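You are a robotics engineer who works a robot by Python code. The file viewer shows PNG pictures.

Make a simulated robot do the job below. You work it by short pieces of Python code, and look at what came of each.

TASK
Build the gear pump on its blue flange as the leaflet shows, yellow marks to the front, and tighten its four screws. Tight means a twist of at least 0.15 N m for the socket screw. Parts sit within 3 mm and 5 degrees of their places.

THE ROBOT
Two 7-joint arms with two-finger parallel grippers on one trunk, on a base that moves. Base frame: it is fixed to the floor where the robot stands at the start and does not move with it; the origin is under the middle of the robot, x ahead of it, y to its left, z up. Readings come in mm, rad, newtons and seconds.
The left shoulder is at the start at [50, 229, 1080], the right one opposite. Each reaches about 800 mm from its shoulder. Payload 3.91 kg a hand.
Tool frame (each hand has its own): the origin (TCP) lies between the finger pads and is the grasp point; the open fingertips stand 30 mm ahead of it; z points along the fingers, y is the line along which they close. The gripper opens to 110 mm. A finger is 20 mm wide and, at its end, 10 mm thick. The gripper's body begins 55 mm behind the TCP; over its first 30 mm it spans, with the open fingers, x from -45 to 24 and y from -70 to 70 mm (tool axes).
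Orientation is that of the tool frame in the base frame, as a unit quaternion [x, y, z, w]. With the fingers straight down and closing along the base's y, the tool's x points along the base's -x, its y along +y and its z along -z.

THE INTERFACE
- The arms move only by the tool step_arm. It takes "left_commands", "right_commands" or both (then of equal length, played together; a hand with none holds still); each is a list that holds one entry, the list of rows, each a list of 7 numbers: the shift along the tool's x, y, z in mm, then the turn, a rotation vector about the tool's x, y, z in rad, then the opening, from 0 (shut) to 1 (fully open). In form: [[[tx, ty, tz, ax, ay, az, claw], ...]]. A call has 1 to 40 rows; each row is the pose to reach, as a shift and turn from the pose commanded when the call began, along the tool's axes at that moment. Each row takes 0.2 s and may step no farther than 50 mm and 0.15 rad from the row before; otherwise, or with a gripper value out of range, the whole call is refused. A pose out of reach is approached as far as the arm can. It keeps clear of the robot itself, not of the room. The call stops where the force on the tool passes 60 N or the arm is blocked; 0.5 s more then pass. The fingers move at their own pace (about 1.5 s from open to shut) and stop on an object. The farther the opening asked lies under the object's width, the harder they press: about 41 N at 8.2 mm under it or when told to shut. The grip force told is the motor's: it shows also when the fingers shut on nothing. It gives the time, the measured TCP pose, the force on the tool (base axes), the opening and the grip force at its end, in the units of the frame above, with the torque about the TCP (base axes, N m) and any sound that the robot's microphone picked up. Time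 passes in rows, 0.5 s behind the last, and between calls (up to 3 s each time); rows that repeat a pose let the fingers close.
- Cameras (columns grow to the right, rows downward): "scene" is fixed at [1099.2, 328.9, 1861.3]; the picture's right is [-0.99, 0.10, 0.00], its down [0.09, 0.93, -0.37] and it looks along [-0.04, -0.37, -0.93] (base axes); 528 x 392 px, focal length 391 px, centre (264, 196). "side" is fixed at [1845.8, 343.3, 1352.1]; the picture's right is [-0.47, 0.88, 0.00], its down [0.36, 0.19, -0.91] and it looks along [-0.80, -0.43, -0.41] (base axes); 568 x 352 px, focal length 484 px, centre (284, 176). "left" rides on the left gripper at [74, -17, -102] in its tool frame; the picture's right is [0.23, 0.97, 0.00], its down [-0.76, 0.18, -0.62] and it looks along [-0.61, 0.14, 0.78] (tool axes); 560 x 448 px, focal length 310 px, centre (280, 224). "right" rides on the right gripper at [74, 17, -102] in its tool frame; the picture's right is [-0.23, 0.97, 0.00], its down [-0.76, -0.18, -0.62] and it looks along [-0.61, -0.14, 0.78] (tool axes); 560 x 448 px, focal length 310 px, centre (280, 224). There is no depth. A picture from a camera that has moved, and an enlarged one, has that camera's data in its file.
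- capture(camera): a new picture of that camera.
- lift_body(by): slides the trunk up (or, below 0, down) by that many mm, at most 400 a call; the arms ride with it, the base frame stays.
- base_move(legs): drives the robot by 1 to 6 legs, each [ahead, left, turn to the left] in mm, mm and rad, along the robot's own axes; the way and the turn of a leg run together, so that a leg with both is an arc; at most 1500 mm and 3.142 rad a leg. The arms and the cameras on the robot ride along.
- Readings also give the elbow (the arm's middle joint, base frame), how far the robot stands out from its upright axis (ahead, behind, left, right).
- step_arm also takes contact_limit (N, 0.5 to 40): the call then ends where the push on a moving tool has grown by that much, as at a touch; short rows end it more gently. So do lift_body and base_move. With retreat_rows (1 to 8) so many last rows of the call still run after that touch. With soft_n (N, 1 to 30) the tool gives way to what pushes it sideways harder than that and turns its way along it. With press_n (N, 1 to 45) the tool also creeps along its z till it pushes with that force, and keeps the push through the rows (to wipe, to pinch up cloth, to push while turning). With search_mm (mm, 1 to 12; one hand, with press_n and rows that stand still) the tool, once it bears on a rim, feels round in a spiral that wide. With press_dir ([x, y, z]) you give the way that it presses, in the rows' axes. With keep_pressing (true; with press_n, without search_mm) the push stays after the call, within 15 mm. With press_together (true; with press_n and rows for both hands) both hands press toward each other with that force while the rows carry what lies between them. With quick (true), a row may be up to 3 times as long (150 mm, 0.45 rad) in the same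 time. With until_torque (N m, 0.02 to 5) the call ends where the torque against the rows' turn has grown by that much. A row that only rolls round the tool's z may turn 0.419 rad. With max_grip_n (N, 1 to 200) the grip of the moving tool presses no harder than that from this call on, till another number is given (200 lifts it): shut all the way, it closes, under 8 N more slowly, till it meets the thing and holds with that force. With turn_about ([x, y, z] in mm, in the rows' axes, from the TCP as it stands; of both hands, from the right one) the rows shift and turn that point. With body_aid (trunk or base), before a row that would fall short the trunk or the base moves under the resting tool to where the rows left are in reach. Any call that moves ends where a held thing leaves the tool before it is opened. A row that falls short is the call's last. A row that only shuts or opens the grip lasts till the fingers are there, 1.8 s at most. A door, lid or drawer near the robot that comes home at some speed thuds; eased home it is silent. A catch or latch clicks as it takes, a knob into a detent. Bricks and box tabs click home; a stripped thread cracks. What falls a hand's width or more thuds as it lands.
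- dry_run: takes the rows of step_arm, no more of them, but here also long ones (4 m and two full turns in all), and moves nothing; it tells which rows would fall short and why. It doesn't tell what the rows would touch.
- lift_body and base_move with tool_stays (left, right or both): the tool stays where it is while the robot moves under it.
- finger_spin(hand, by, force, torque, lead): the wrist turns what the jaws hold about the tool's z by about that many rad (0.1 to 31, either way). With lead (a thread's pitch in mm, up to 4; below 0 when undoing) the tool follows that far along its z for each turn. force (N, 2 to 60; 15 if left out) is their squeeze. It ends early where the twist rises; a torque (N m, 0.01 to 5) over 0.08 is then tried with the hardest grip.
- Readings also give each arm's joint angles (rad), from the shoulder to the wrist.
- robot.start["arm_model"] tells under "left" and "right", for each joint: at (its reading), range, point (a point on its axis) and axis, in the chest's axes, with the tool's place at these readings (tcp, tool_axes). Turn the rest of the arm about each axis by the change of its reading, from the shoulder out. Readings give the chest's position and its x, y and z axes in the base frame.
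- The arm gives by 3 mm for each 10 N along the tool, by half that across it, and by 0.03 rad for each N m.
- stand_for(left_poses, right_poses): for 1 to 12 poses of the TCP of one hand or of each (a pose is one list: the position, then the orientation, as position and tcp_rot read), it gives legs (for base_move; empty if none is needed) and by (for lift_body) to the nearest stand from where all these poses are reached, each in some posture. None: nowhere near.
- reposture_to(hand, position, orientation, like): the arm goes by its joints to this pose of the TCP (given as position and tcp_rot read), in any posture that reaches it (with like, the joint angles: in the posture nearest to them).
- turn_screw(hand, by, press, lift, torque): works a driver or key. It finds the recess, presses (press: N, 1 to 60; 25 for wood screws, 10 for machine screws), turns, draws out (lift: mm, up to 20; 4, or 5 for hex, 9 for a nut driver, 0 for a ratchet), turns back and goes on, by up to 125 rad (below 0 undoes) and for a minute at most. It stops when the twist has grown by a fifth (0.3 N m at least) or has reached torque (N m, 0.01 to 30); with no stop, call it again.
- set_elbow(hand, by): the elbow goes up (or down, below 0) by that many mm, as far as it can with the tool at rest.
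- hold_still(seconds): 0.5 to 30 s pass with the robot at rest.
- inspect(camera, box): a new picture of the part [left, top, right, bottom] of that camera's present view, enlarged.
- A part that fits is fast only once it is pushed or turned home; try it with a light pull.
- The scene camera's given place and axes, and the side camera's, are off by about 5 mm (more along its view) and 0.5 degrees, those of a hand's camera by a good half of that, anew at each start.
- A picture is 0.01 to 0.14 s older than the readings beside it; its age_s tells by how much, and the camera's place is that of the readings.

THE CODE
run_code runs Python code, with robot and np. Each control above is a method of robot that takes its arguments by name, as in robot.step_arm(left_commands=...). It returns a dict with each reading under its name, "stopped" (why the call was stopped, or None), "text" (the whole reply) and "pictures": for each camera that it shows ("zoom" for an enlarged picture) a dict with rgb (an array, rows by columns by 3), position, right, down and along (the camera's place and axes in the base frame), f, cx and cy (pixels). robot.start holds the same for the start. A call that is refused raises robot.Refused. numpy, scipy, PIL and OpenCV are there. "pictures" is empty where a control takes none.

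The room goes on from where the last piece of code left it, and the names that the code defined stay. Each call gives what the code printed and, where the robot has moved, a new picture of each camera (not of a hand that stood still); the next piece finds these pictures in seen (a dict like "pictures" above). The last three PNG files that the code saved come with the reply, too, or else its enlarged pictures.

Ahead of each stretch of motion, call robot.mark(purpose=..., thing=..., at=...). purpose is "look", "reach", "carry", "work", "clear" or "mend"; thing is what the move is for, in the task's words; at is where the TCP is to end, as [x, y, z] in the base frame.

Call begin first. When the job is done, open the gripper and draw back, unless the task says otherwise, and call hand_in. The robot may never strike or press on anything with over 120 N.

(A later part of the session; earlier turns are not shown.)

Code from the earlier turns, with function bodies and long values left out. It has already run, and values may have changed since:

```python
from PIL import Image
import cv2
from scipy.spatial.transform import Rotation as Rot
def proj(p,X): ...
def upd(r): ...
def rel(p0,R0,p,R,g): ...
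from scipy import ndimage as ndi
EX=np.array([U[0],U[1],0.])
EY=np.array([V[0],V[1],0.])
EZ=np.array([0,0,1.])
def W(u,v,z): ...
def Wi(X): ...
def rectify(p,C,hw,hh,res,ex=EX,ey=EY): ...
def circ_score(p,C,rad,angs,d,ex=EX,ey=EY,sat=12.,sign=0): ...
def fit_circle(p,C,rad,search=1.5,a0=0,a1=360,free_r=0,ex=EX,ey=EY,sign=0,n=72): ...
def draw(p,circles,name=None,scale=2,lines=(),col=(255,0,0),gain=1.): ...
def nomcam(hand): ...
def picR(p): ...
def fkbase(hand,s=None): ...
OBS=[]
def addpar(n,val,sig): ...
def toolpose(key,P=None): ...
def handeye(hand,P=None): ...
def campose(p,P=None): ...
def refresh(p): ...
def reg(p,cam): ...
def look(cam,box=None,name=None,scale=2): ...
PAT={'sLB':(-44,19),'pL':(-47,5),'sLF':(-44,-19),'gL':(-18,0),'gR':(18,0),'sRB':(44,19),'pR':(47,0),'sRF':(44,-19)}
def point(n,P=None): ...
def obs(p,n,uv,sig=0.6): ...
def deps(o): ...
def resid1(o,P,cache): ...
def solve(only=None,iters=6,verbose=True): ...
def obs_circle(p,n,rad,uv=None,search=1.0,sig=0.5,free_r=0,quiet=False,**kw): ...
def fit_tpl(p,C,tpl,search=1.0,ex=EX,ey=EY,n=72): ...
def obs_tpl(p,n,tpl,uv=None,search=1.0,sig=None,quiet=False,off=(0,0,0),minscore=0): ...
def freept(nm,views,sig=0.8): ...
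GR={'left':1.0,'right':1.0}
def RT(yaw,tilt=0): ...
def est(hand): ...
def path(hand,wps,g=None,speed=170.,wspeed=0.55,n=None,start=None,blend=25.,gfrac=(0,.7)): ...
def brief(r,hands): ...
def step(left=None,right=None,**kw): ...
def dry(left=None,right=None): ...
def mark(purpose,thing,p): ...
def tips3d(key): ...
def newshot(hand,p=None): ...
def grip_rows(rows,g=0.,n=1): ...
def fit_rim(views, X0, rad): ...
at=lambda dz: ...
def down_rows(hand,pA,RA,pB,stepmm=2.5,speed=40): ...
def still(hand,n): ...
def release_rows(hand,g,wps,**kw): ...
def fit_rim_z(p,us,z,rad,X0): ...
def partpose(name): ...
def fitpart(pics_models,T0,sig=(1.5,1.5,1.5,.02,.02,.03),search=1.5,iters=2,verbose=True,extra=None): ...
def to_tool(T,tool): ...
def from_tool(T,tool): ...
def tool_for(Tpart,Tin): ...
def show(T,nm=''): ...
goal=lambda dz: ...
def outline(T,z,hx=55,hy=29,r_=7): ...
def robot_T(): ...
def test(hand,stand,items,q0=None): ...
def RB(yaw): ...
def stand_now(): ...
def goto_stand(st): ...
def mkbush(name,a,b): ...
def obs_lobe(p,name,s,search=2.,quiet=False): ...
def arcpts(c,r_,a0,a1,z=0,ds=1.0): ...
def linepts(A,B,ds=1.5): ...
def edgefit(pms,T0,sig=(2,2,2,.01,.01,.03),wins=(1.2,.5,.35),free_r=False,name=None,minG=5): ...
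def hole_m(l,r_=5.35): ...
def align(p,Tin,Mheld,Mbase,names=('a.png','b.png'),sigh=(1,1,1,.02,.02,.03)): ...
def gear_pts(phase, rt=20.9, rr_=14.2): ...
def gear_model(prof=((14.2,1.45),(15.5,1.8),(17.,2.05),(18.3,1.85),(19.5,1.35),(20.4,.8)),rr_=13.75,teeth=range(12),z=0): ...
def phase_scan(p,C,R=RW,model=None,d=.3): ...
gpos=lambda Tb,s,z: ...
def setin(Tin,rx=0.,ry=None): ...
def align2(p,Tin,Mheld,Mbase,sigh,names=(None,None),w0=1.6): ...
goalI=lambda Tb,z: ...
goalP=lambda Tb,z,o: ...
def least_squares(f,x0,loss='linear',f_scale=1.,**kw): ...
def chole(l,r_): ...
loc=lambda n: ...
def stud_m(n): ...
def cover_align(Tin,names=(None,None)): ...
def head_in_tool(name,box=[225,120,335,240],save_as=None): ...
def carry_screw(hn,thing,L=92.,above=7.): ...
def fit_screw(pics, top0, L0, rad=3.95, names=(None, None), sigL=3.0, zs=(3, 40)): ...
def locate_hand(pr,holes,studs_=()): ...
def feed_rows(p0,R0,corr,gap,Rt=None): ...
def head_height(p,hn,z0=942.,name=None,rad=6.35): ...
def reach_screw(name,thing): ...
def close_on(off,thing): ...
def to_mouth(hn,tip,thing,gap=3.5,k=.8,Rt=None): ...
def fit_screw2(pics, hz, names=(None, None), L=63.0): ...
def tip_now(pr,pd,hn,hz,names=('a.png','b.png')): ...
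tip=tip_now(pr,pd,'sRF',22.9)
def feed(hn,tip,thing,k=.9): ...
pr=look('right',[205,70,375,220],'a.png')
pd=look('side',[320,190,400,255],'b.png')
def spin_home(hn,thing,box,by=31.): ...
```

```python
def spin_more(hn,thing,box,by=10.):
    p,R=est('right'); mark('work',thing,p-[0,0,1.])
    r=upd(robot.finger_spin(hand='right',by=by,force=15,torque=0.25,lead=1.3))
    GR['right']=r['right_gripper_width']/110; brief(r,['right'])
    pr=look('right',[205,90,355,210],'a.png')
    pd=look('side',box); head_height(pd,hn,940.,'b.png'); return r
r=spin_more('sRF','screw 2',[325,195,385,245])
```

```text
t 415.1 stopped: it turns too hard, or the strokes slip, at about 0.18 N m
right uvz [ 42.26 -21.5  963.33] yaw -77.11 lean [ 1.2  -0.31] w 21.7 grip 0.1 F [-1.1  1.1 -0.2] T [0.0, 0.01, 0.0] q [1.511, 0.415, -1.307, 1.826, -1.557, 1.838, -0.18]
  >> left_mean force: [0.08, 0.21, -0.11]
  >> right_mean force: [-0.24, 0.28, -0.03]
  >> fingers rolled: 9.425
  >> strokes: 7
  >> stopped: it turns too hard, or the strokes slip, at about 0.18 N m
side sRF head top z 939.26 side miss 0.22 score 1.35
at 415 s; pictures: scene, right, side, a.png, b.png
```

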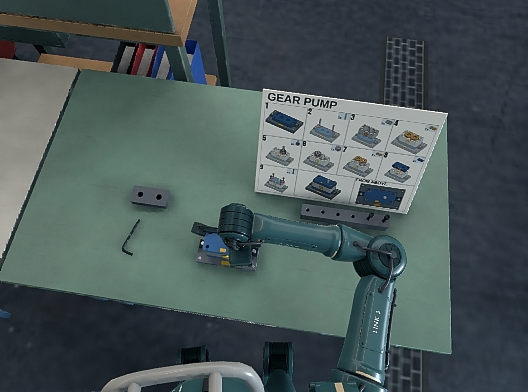

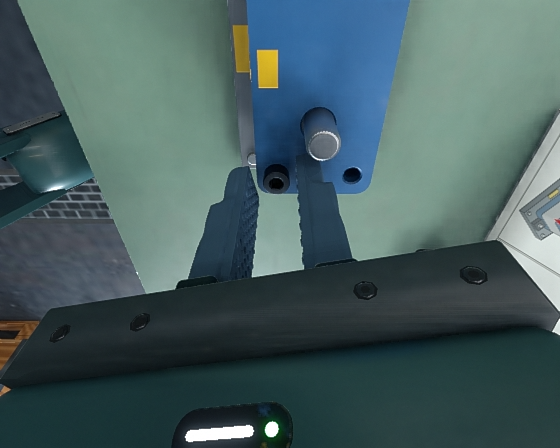

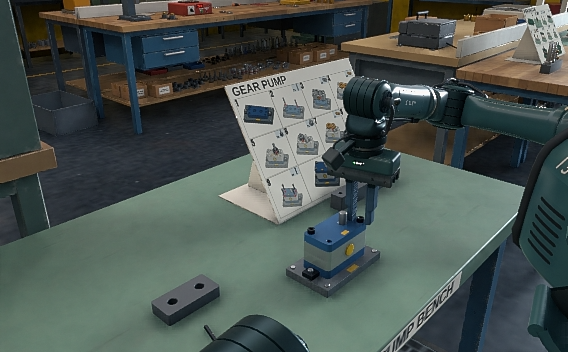

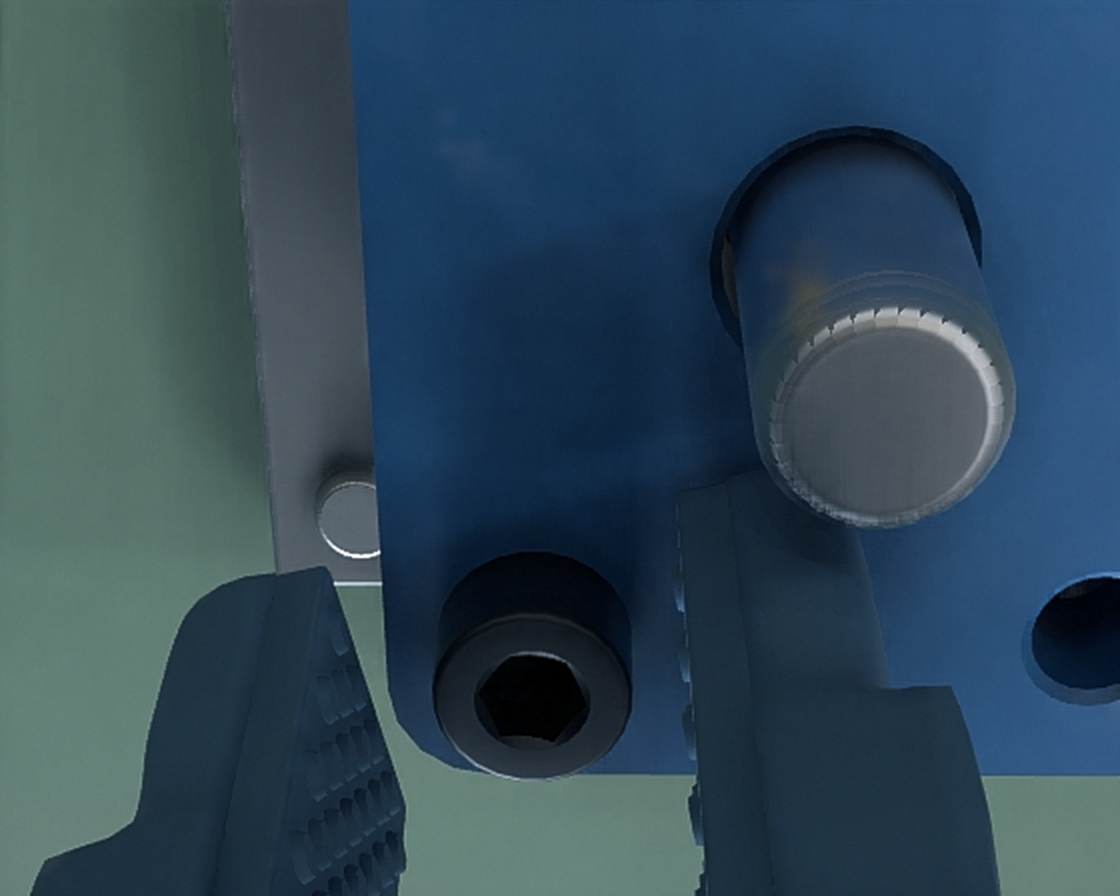

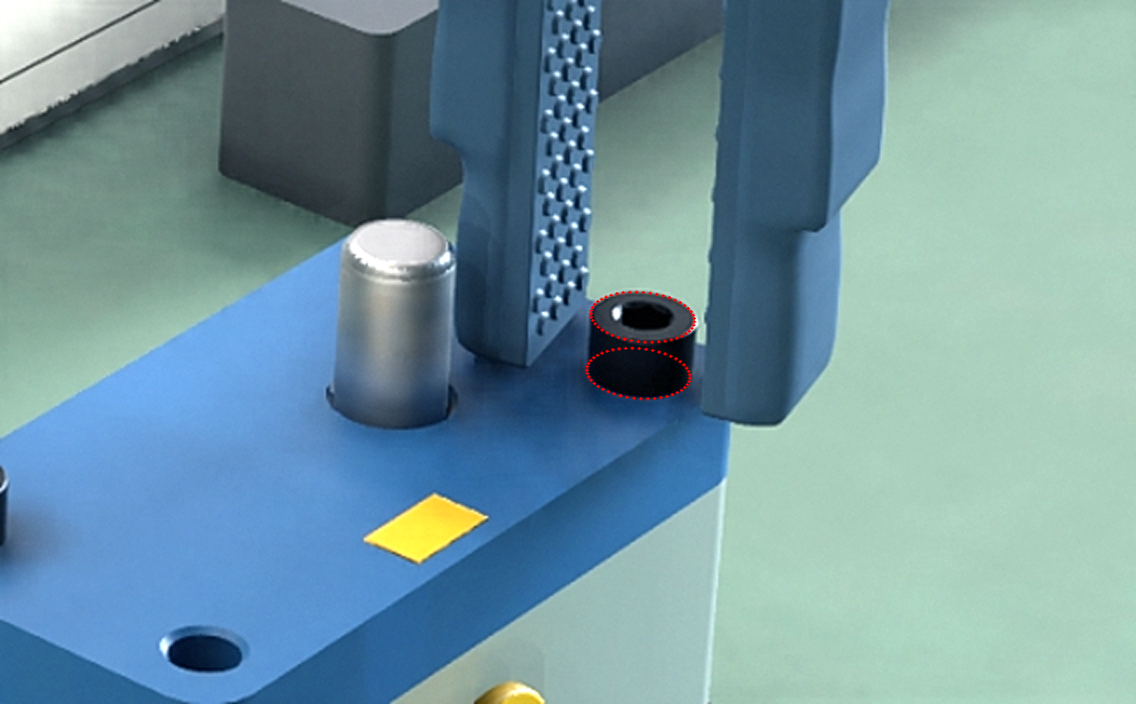

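```python
for i in range(4):
    c=robot.capture(camera='side'); print(c.get('t'),c.get('right_ft_torque'),c.get('right_wrist_force'))
print(c.keys()); print(c['text'])
```

```text
None None None
None None None
None None None
None None None
dict_keys(['stopped', 'text', 'taken', 'pictures'])
taken
at 415 s; pictures: none, as the robot has not moved
```

```python
pr0=look('right',[225,110,375,230],'a.png'); locate_hand(pr0,['sRB'])
p0,R0=est('right'); h=point(('part','lid',PAT['sRF']))
C,s=fit_tpl(pr0,h+[0,0,7.8],[(0,6.35)],2.); print('head in tool',R0.inv().apply(C-p0),'head',Wi(C),'hand',Wi(p0))
tgt=np.array([C[0],C[1],962.7]); R1=RT(-80)
rows=[rel(p0,R0,tgt,R1,GR['right']),rel(p0,R0,tgt,R1,0.)]+[rel(p0,R0,tgt,R1*Rot.from_rotvec([0,0,a]),0.) for a in np.arange(1,8)*.06]
print(np.round(rows,3))
mark('work','screw 2',tgt); r=step(right=rows,max_grip_n=200)
pr1=look('right',[225,110,375,230],'b.png')
```

```text
n 1 rms 0.11 worst [('right', ('lid', (44, 19)), np.float64(0.1))]
head in tool [ 0.386  0.201 24.342] head [ 42.531 -20.564 939.304] hand [ 42.436 -20.54  963.649]
[[-0.069 -0.034  0.951 -0.01   0.02   0.051  0.197]
 [-0.069 -0.034  0.951 -0.01   0.02   0.051  0.   ]
 [-0.069 -0.034  0.951 -0.009  0.02   0.111  0.   ]
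 [-0.069 -0.034  0.951 -0.008  0.02   0.171  0.   ]
 [-0.069 -0.034  0.951 -0.008  0.021  0.231  0.   ]
 [-0.069 -0.034  0.951 -0.007  0.021  0.291  0.   ]
 [-0.069 -0.034  0.951 -0.007  0.021  0.351  0.   ]
 [-0.069 -0.034  0.951 -0.006  0.021  0.411  0.   ]
 [-0.069 -0.034  0.951 -0.005  0.021  0.471  0.   ]]
t 418.0 stopped: None
right uvz [ 44.27 -20.06 961.63] yaw -103.78 lean [-0.07  0.1 ] w 11.8 grip 41.2 F [ 0.4 -0.4 -2.7] T [-0.05, -0.03, 0.09] q [1.592, 0.449, -1.398, 1.845, -1.504, 1.74, 0.283]
  >> right joints allow a turn about the tool's z of: [2.618, -3.142]
at 418 s; pictures: scene, right, side, a.png, b.png
```

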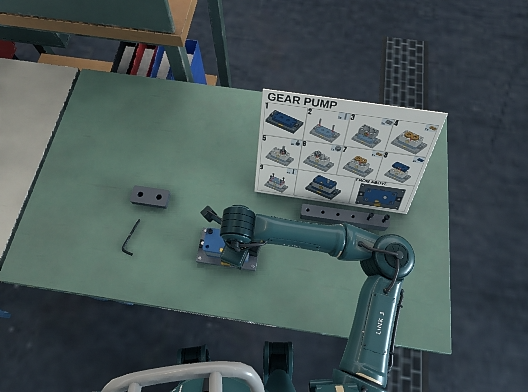

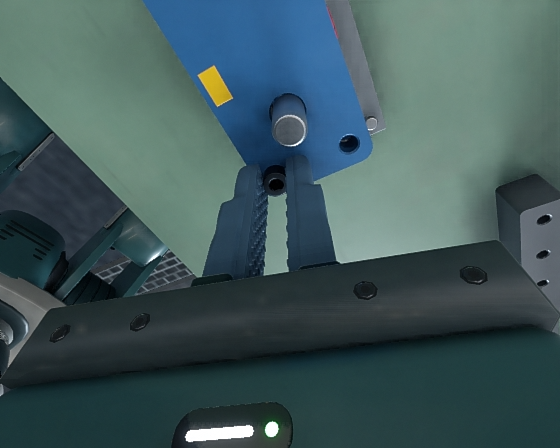

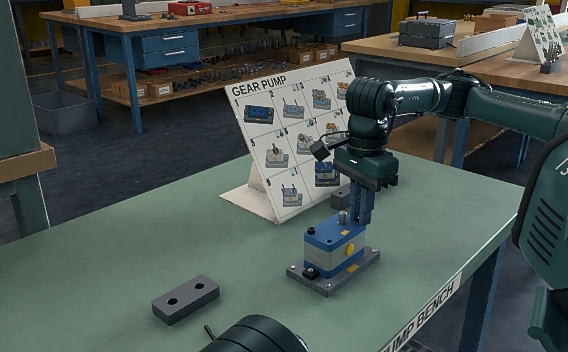

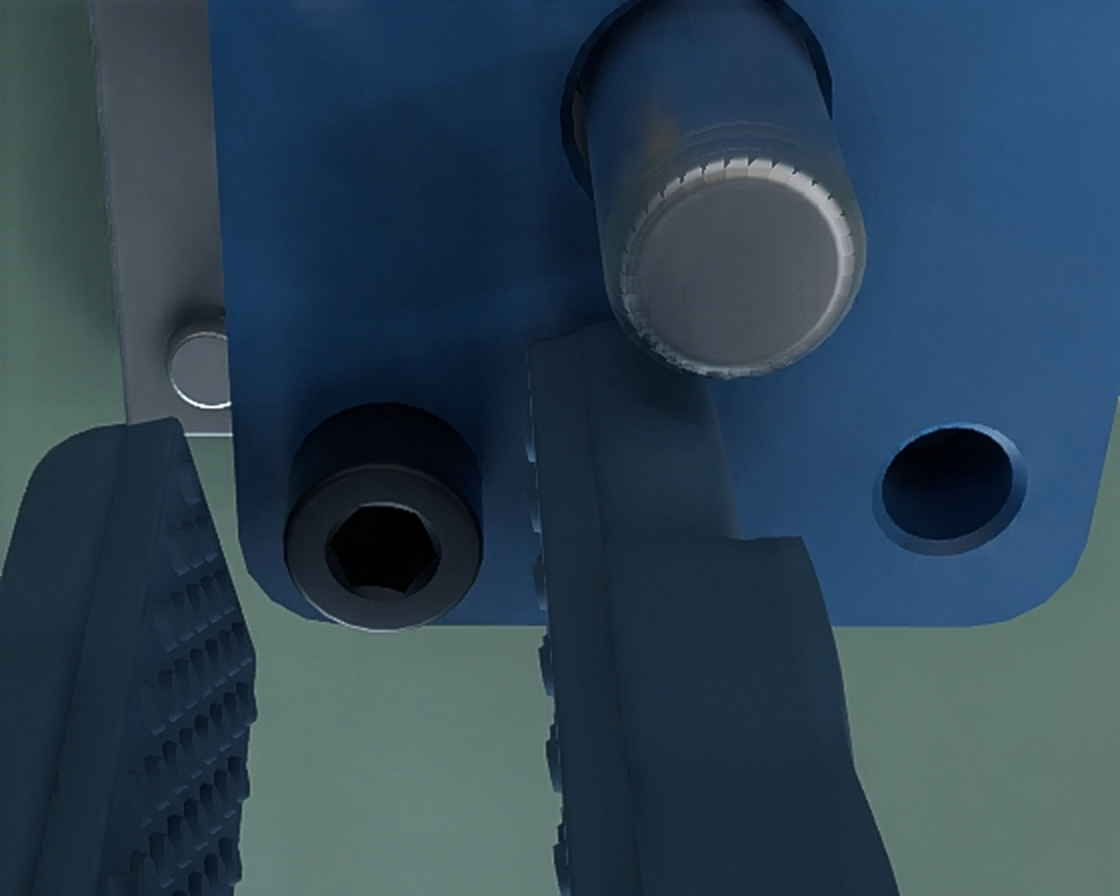

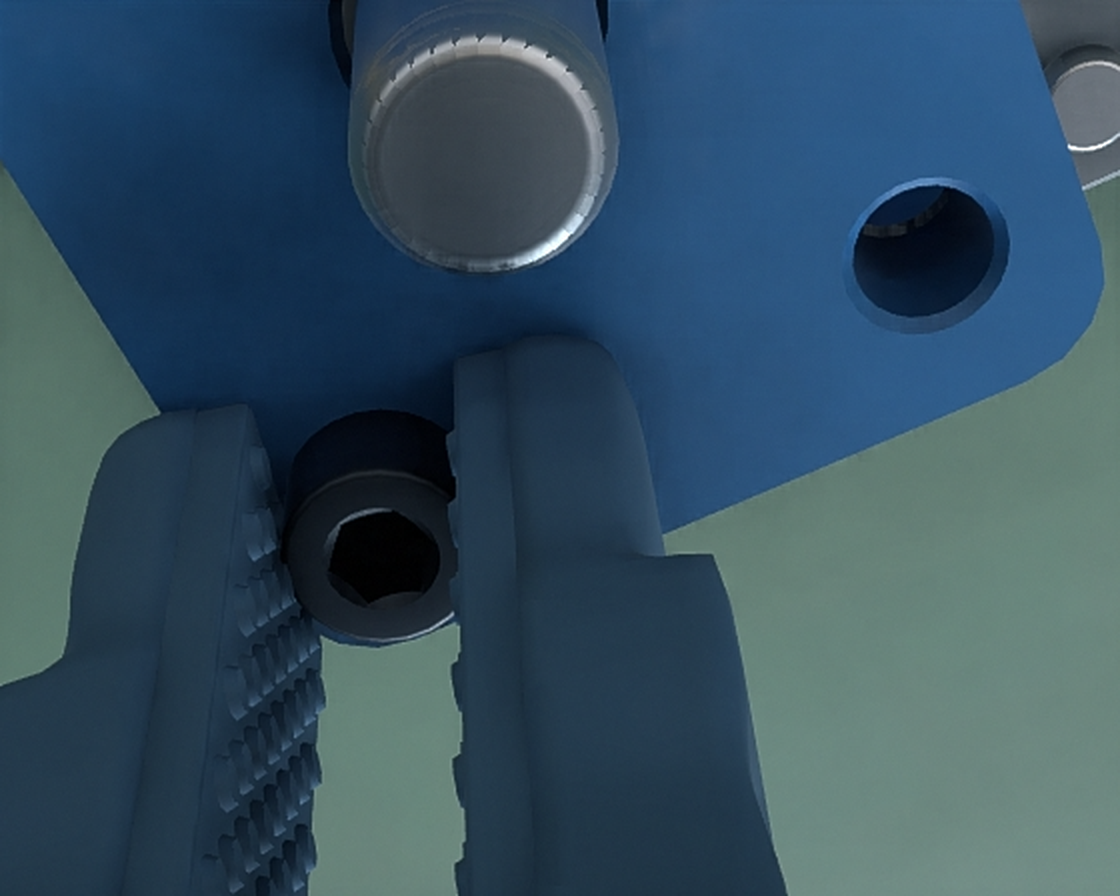

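```python
def rect(p,C,half=8.,n=480,gain=3.):
    a=np.linspace(-half,half,n); U,V=np.meshgrid(a,-a); P=C+U[...,None]*EX+V[...,None]*EY
    uv=proj(p,P.reshape(-1,3)); im=np.array(p['rgb']).astype(float)
    out=np.stack([ndi.map_coordinates(im[...,k],[uv[:,1]-.5,uv[:,0]-.5],order=1).reshape(n,n) for k in range(3)],-1)
    return (255*np.clip(out*gain/255,0,1)**.6).astype(np.uint8)
locate_hand(pr1,['sRB'])
ims=[]
for pp in(pr0,pr1):
    C,s=fit_tpl(pp,h+[0,0,7.8],[(0,6.35)],2.); ims.append(rect(pp,C))
Image.fromarray(np.hstack(ims)).save('a.png')
```

```text
n 1 rms 0.16 worst [('right', ('lid', (44, 19)), np.float64(0.2))]
at 418 s; pictures: a.png
```

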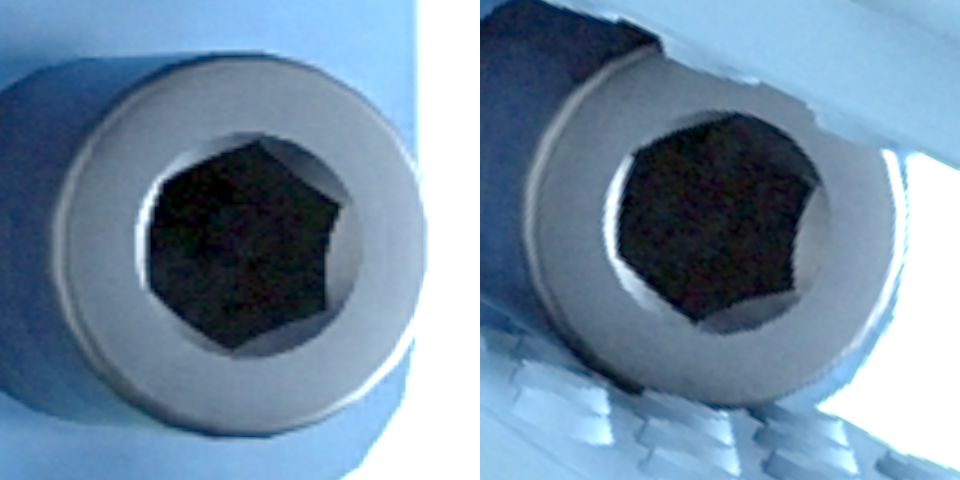

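```python
p0,R0=est('right'); mark('work','screw 2',p0)
r=upd(robot.hold_still(seconds=1.0)); print(r['right_ft_torque'],r['right_wrist_force'])
rows=[[0,0,0,0,0,float(a),0.] for a in np.arange(1,9)*.06]
r=step(right=rows,until_torque=0.18)
pr2=look('right',[225,110,375,230],'b.png'); locate_hand(pr2,['sRB'])
C,s=fit_tpl(pr2,h+[0,0,7.8],[(0,6.35)],2.); ims.append(rect(pr2,C)); Image.fromarray(np.hstack(ims)).save('a.png')
```

```text
[0.05, -0.05, 0.04] [1.0, 0.8, -3.6]
t 422.1 stopped: None
right uvz [ 42.91 -19.7  961.8 ] yaw -131.08 lean [ 0.06 -0.33] w 11.3 grip 40.7 F [ 1.8 -1.  -2. ] T [0.02, 0.03, 0.15] q [1.599, 0.443, -1.405, 1.834, -1.494, 1.737, 0.756]
  >> right joints allow a turn about the tool's z of: [2.269, -3.665]
n 1 rms 0.14 worst [('right', ('lid', (44, 19)), np.float64(0.1))]
at 422 s; pictures: scene, right, side, b.png, a.png
```

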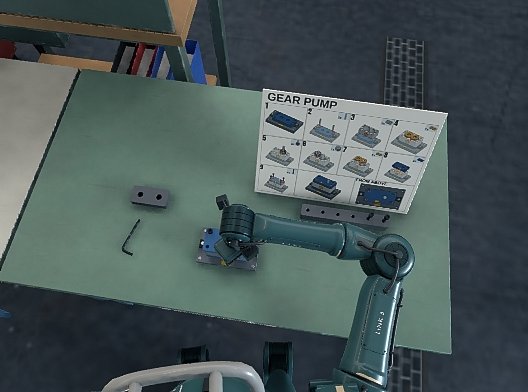

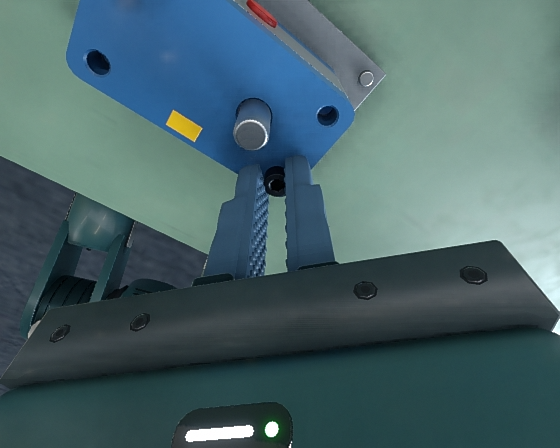

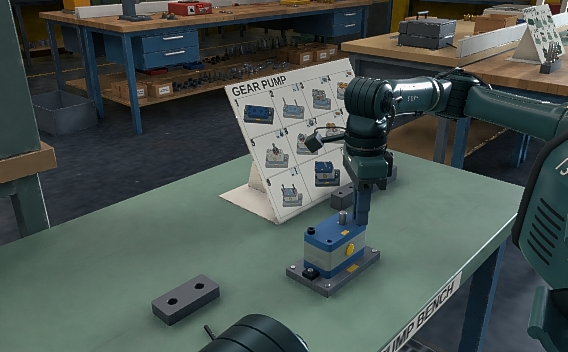

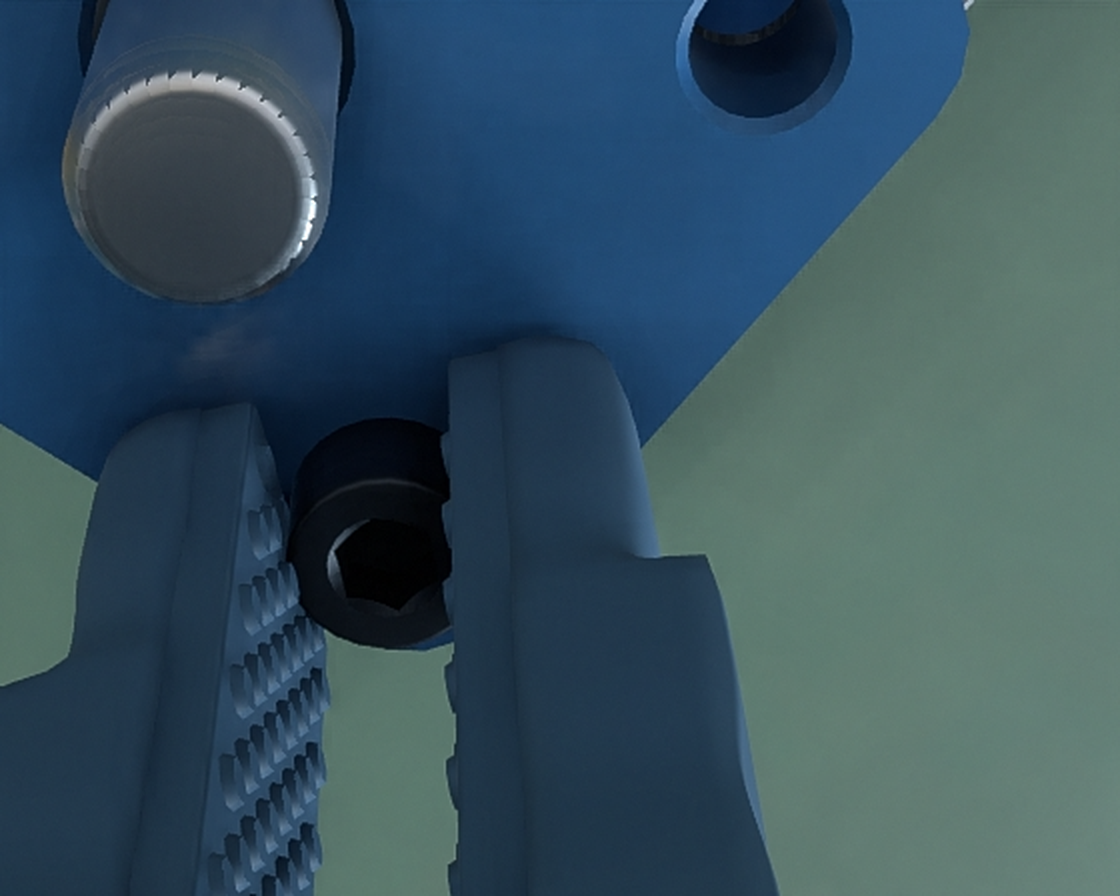

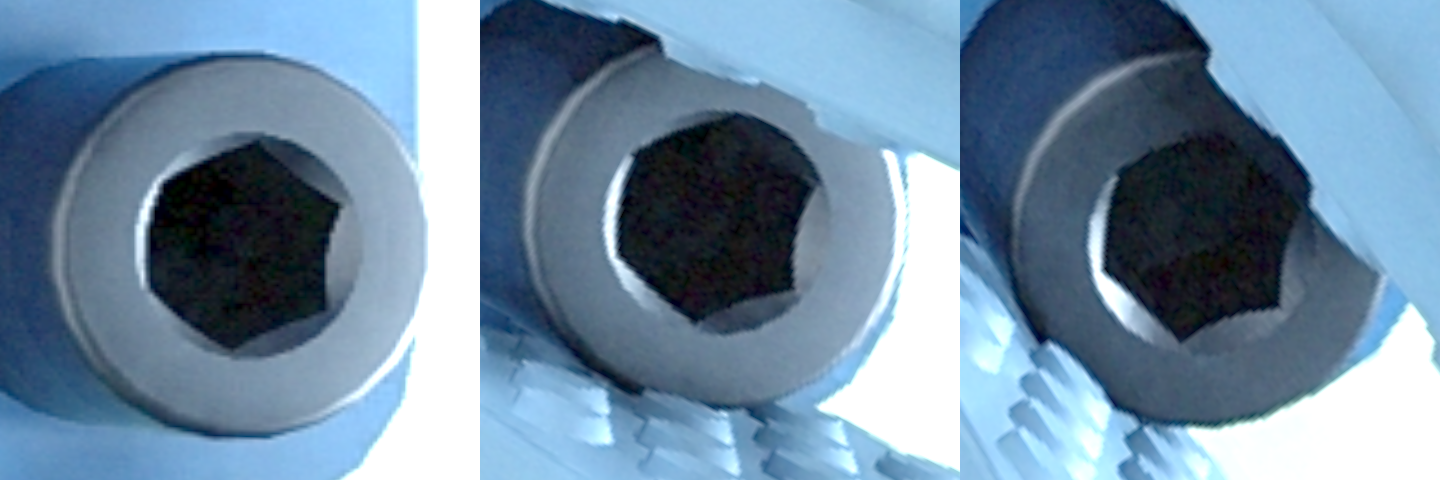

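```python
def reach_screw(name,thing):
    p,R=est('right'); top=point(('free',name)); tgt=top+[0,0,23.3]
    a=p+[0,0,42]; b=np.array([tgt[0],tgt[1],1000.]); wps=[(a,R),(b,RT(-90)),(tgt,RT(-90))]
    if GR['right']<.1:
        rr=release_rows('right',22/110,wps,speed=170,wspeed=.62,blend=20)
    else: rr=path('right',wps,g=24/110,speed=170,wspeed=.62,blend=20,gfrac=(.2,.7))
    print(len(rr),Wi(tgt))
    if dry(right=rr):
        mark('reach',thing,tgt); return step(right=rr)
r=reach_screw('scr3','screw 3')
off=head_in_tool('scr3',save_as='a.png'); print(off)
pd=look('side',[290,200,390,280],'b.png')
```

```text
16 [348.363 128.653 943.547]
dry: every row is in reach
t 425.8 stopped: None
right uvz [349.6  127.32 944.5 ] yaw -90.52 lean [-0.14  0.34] w 22.2 grip 0.1 F [-0.4  0.4 -0.3] T [0.02, 0.0, -0.02] q [1.555, 1.096, -1.407, 1.538, -1.585, 1.714, -0.913]
  >> right joints allow a turn about the tool's z of: [3.84, -2.094]
[ 2.035  1.794 24.816]
at 426 s; pictures: scene, right, side, a.png, b.png
```

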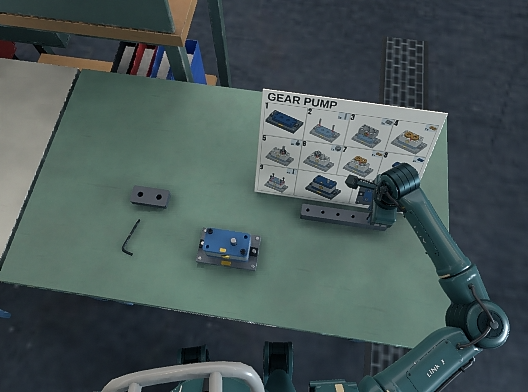

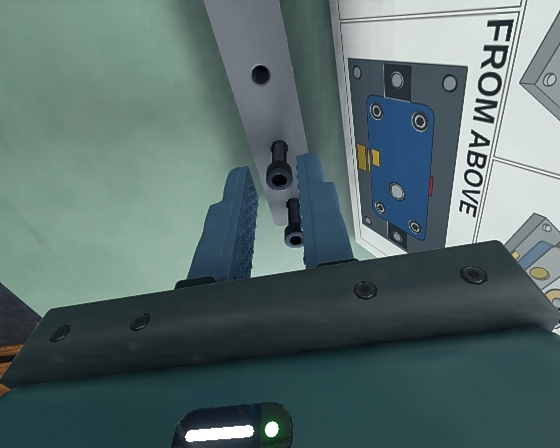

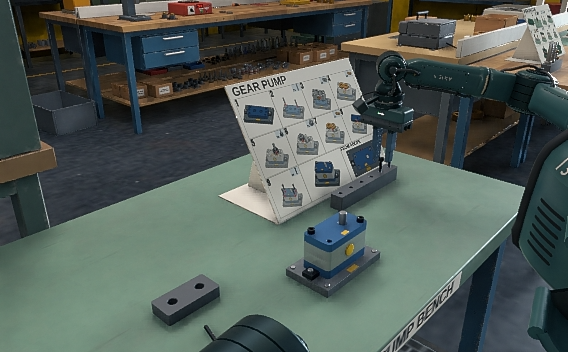

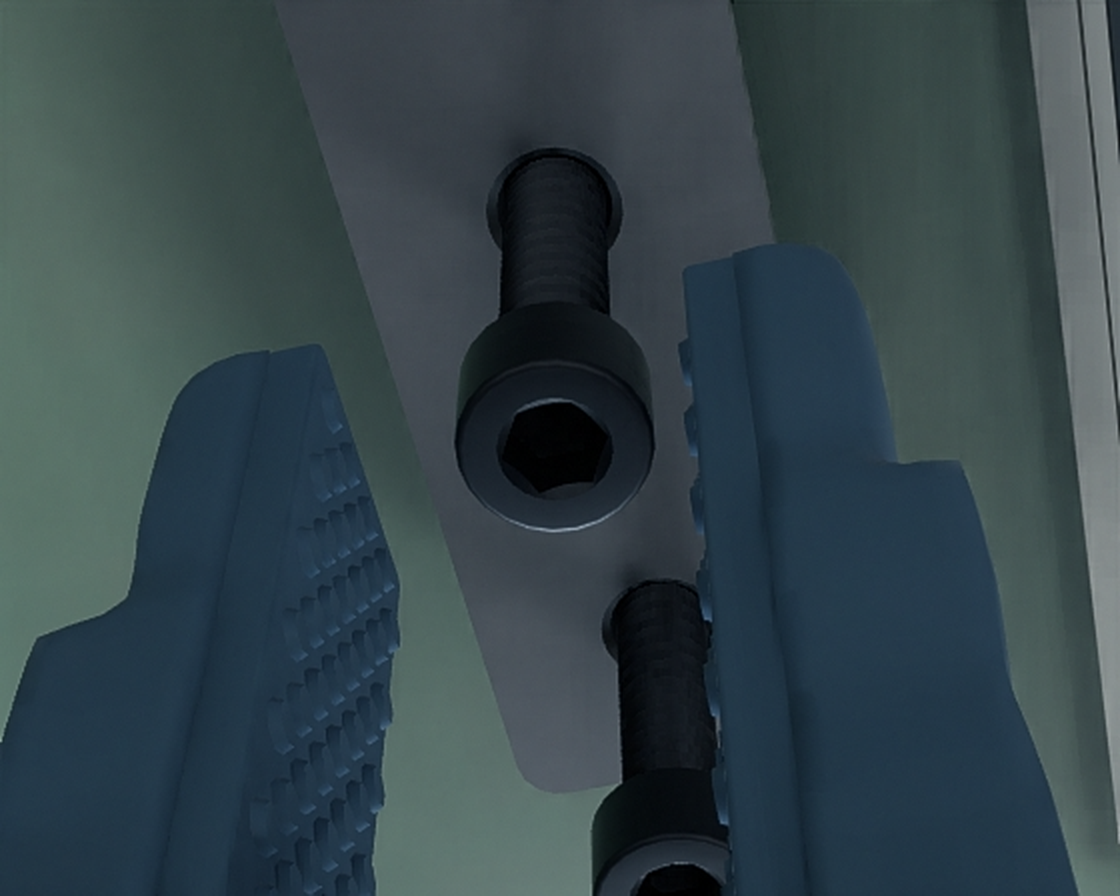

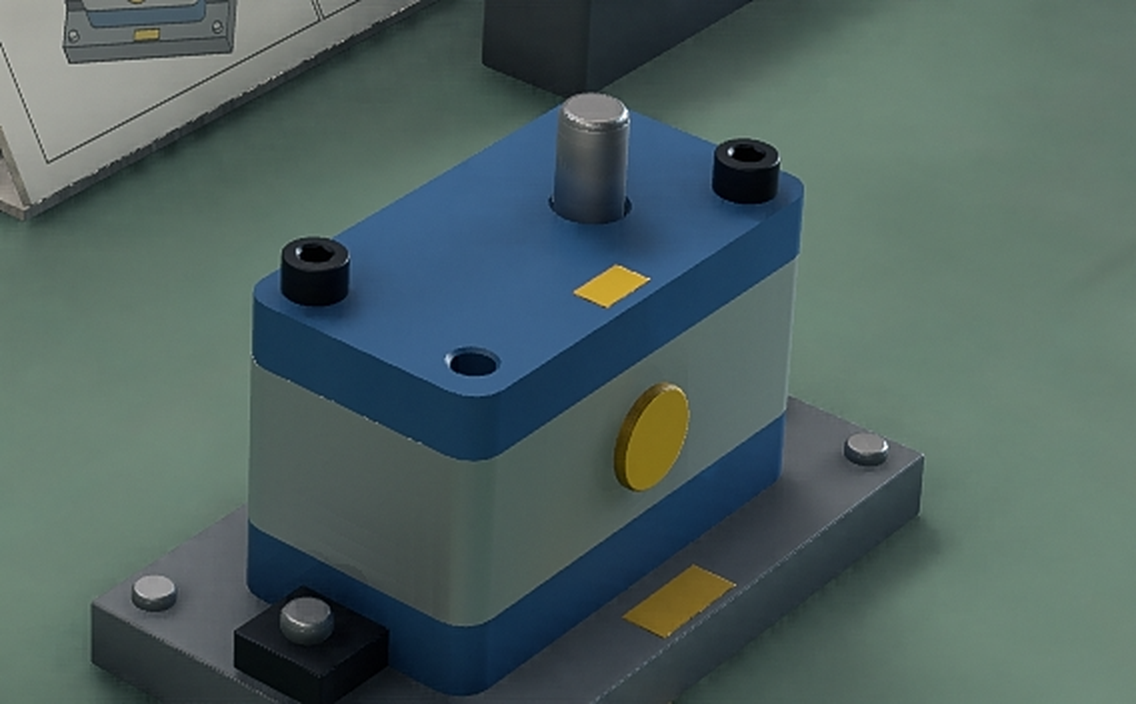

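```python
r=close_on(off*[.95,.95,1],'screw 3')
off=head_in_tool('scr3',save_as='a.png'); print(off)
```

```text
t 427.1 stopped: None
right uvz [348.77 127.91 944.05] yaw -90.62 lean [-0.13  0.46] w 12.0 grip 41.2 F [-0.  -0.6  3.3] T [0.04, 0.02, 0.02] q [1.553, 1.093, -1.408, 1.534, -1.588, 1.71, -0.911]
  >> right joints allow a turn about the tool's z of: [3.84, -2.094]
[ 0.652  0.129 24.177]
at 427 s; pictures: scene, right, side, a.png
```

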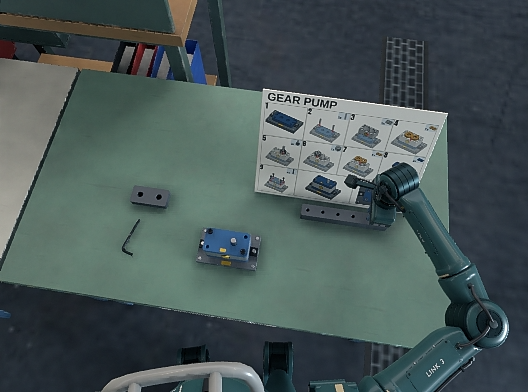

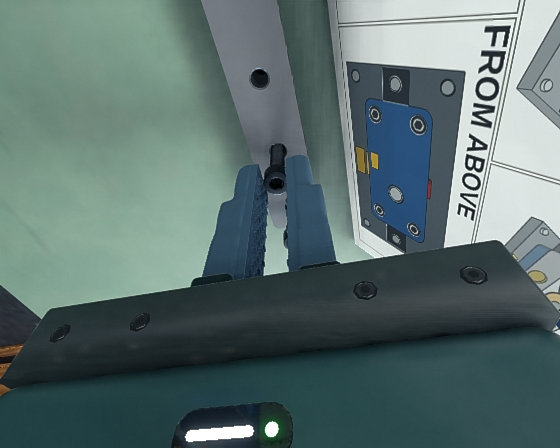

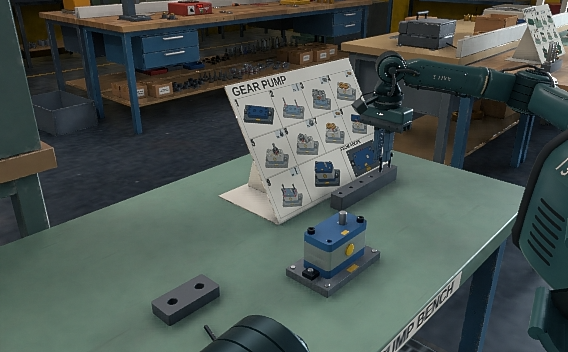

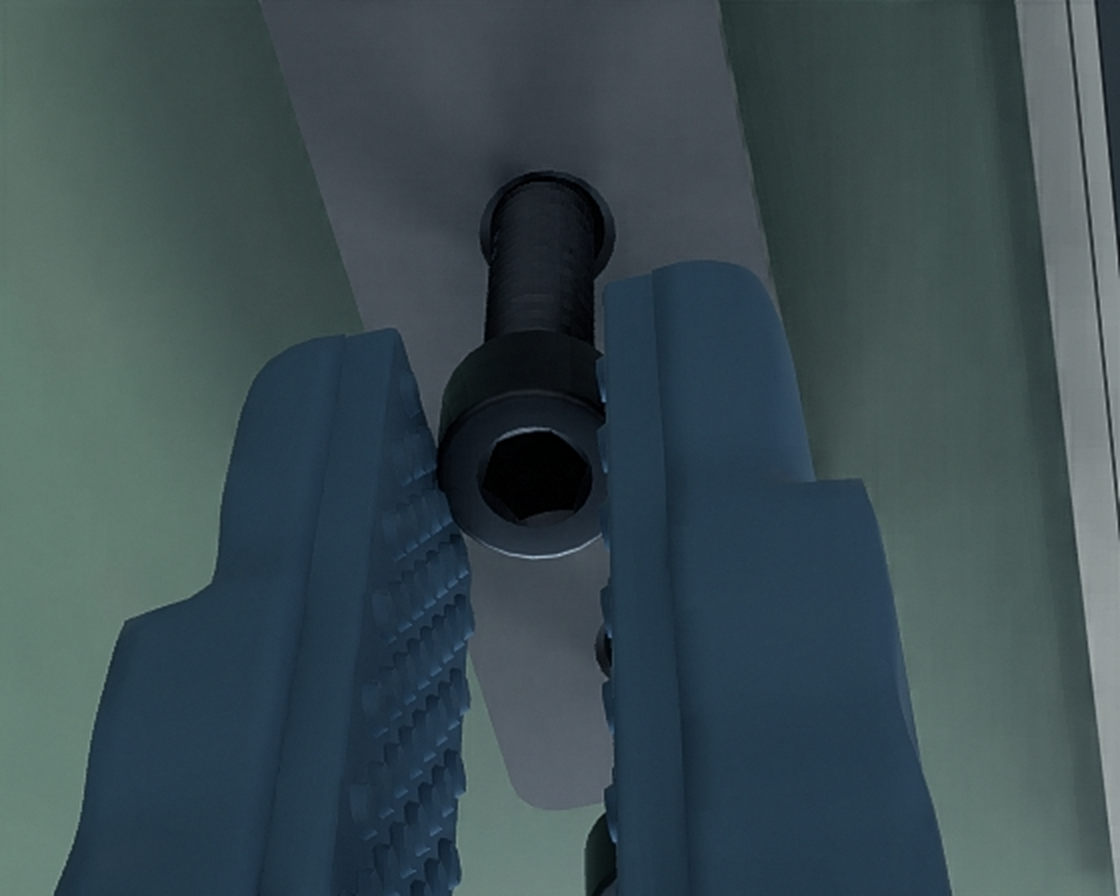

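```python
r=carry_screw('sLF','screw 3',L=87.2,above=8.)
pr=look('right',[205,70,375,220]); pd=look('side',[290,195,370,265]); locate_hand(pr,['sLF'],['kL','kLB','kLF'])
tip=tip_now(pr,pd,'sLF',24.2)
```

```text
dry: every row is in reach
t 431.9 stopped: None
right uvz [ -46.44  -22.56 1024.72] yaw -89.96 lean [-0.05 -0.06] w 12.0 grip 40.9 F [ 0.2  0.7 -0.7] T [-0.03, -0.03, -0.01] q [1.829, 0.157, -1.497, 1.511, -1.319, 1.695, 0.017]
  >> right joints allow a turn about the tool's z of: [3.665, -2.967]
n 4 rms 14.16 worst [('right', ('kLB',), np.float64(28.3)), ('right', ('kLF',), np.float64(1.4)), ('right', ('lid', (-44, -19)), np.float64(0.9)), ('right', ('kL',), np.float64(0.3))]
tip in tool [-0.16  0.52] side shift [-0.11 -0.22 -1.09] hand [ -45.82  -22.41 1024.69] n [98, 62]
tip-hole: hand cam [-0.35 -1.25  5.98] side [-0.46 -1.47  4.89]
at 432 s; pictures: scene, right, side, a.png, b.png
```

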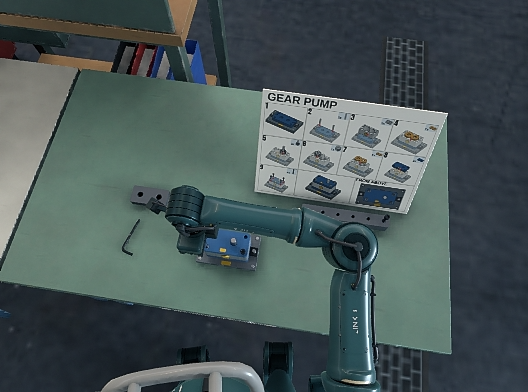

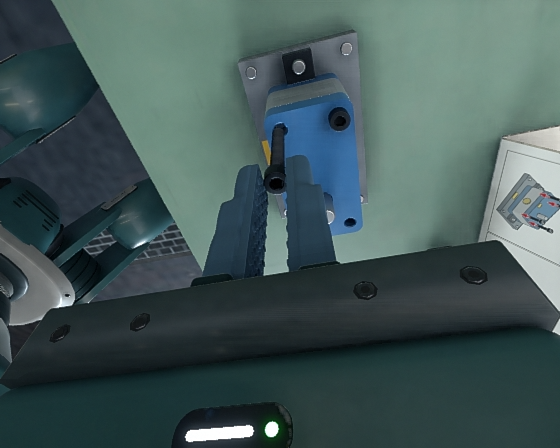

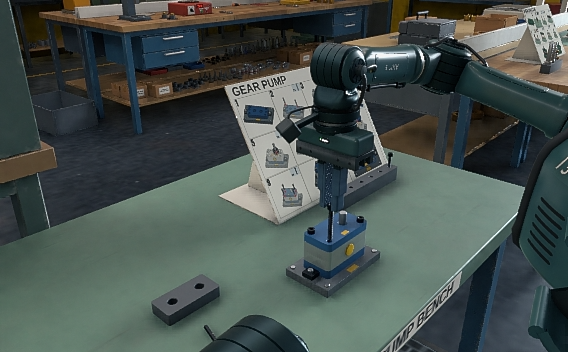

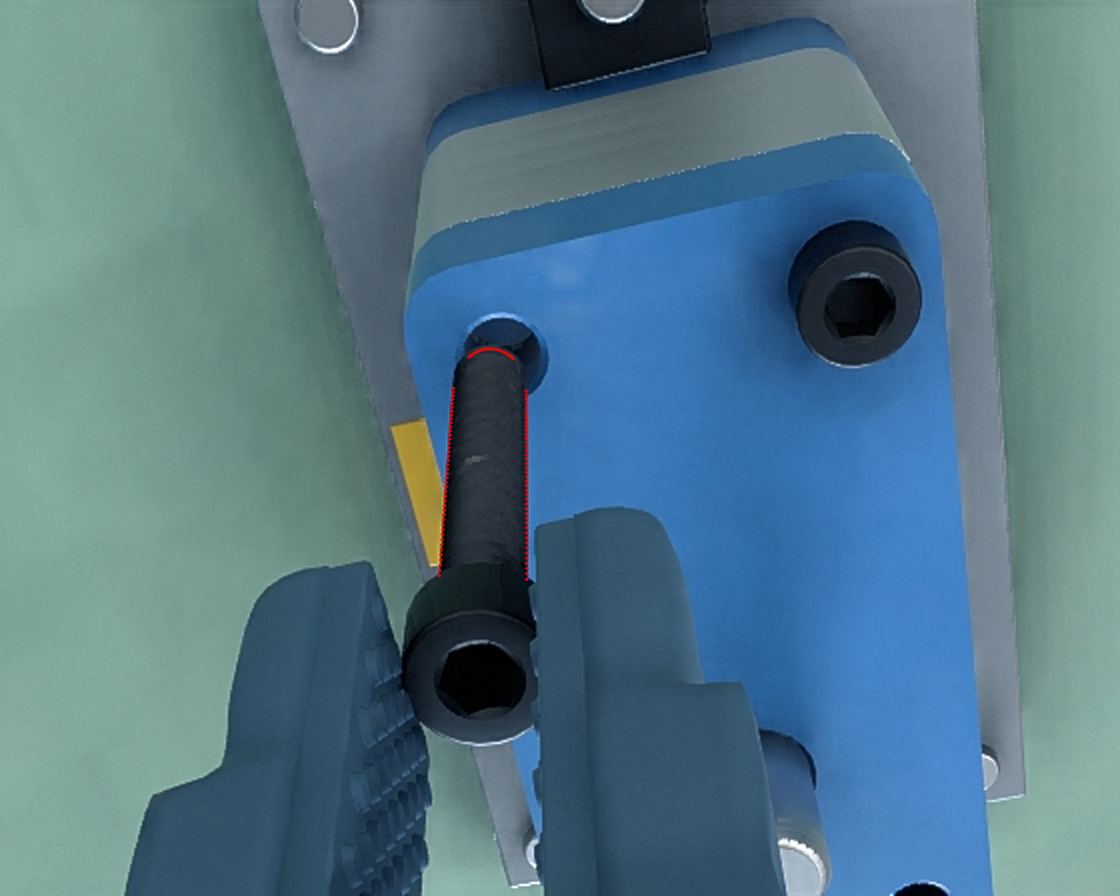

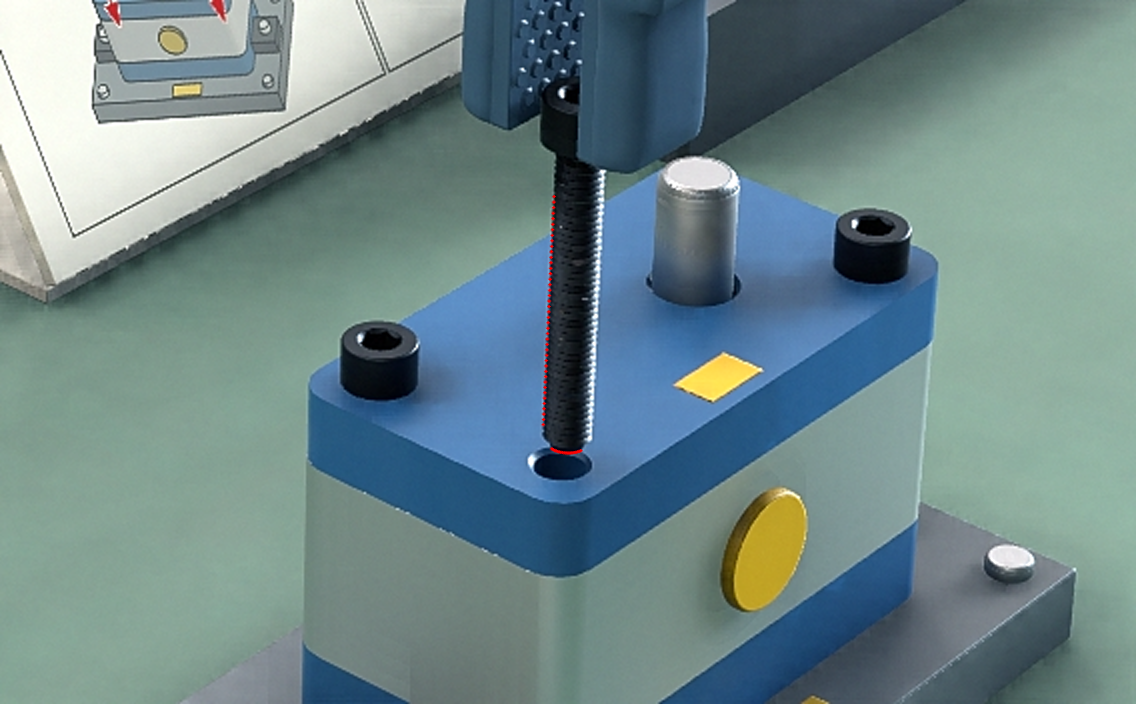

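```python
OBS[:]=[o for o in OBS if not(o[0].get('shot')==pr['shot'] and o[1]==('free','kLB'))]
solve(only=[pr['shot']]); tip=tip_now(pr,pd,'sLF',24.2,(None,None))
r=feed('sLF',tip,'screw 3',k=.8)
pr=look('right',[205,70,375,220],'a.png'); pd=look('side',[290,195,370,265],'b.png')
```

```text
n 3 rms 0.94 worst [('right', ('kLF',), np.float64(1.4)), ('right', ('lid', (-44, -19)), np.float64(0.8)), ('right', ('kL',), np.float64(0.3))]
tip in tool [-0.16  0.52] side shift [-0.11 -0.2  -1.04] hand [ -45.8   -22.4  1024.62] n [98, 62]
tip-hole: hand cam [-0.33 -1.25  5.92] side [-0.44 -1.46  4.88]
dry: every row is in reach
t 435.9 stopped: stopped in row 17 (right hand): the force on the tool changed by as much as was asked; the commanded pose now lies on the row's line, as far along as the tool got
right uvz [-46.39 -20.22 969.55] yaw -90.09 lean [-0.03  0.07] w 11.8 grip 41.2 F [0.5 1.9 0.7] T [-0.08, 0.04, 0.01] q [1.744, 0.169, -1.562, 1.562, -1.403, 1.609, 0.037]
  >> right joints allow a turn about the tool's z of: [2.967, -2.967]
  >> stopped in row 17 (right hand): the force on the tool changed by as much as was asked; the commanded pose now lies on the row's line, as far along as the tool got
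at 436 s; pictures: scene, right, side, a.png, b.png
```

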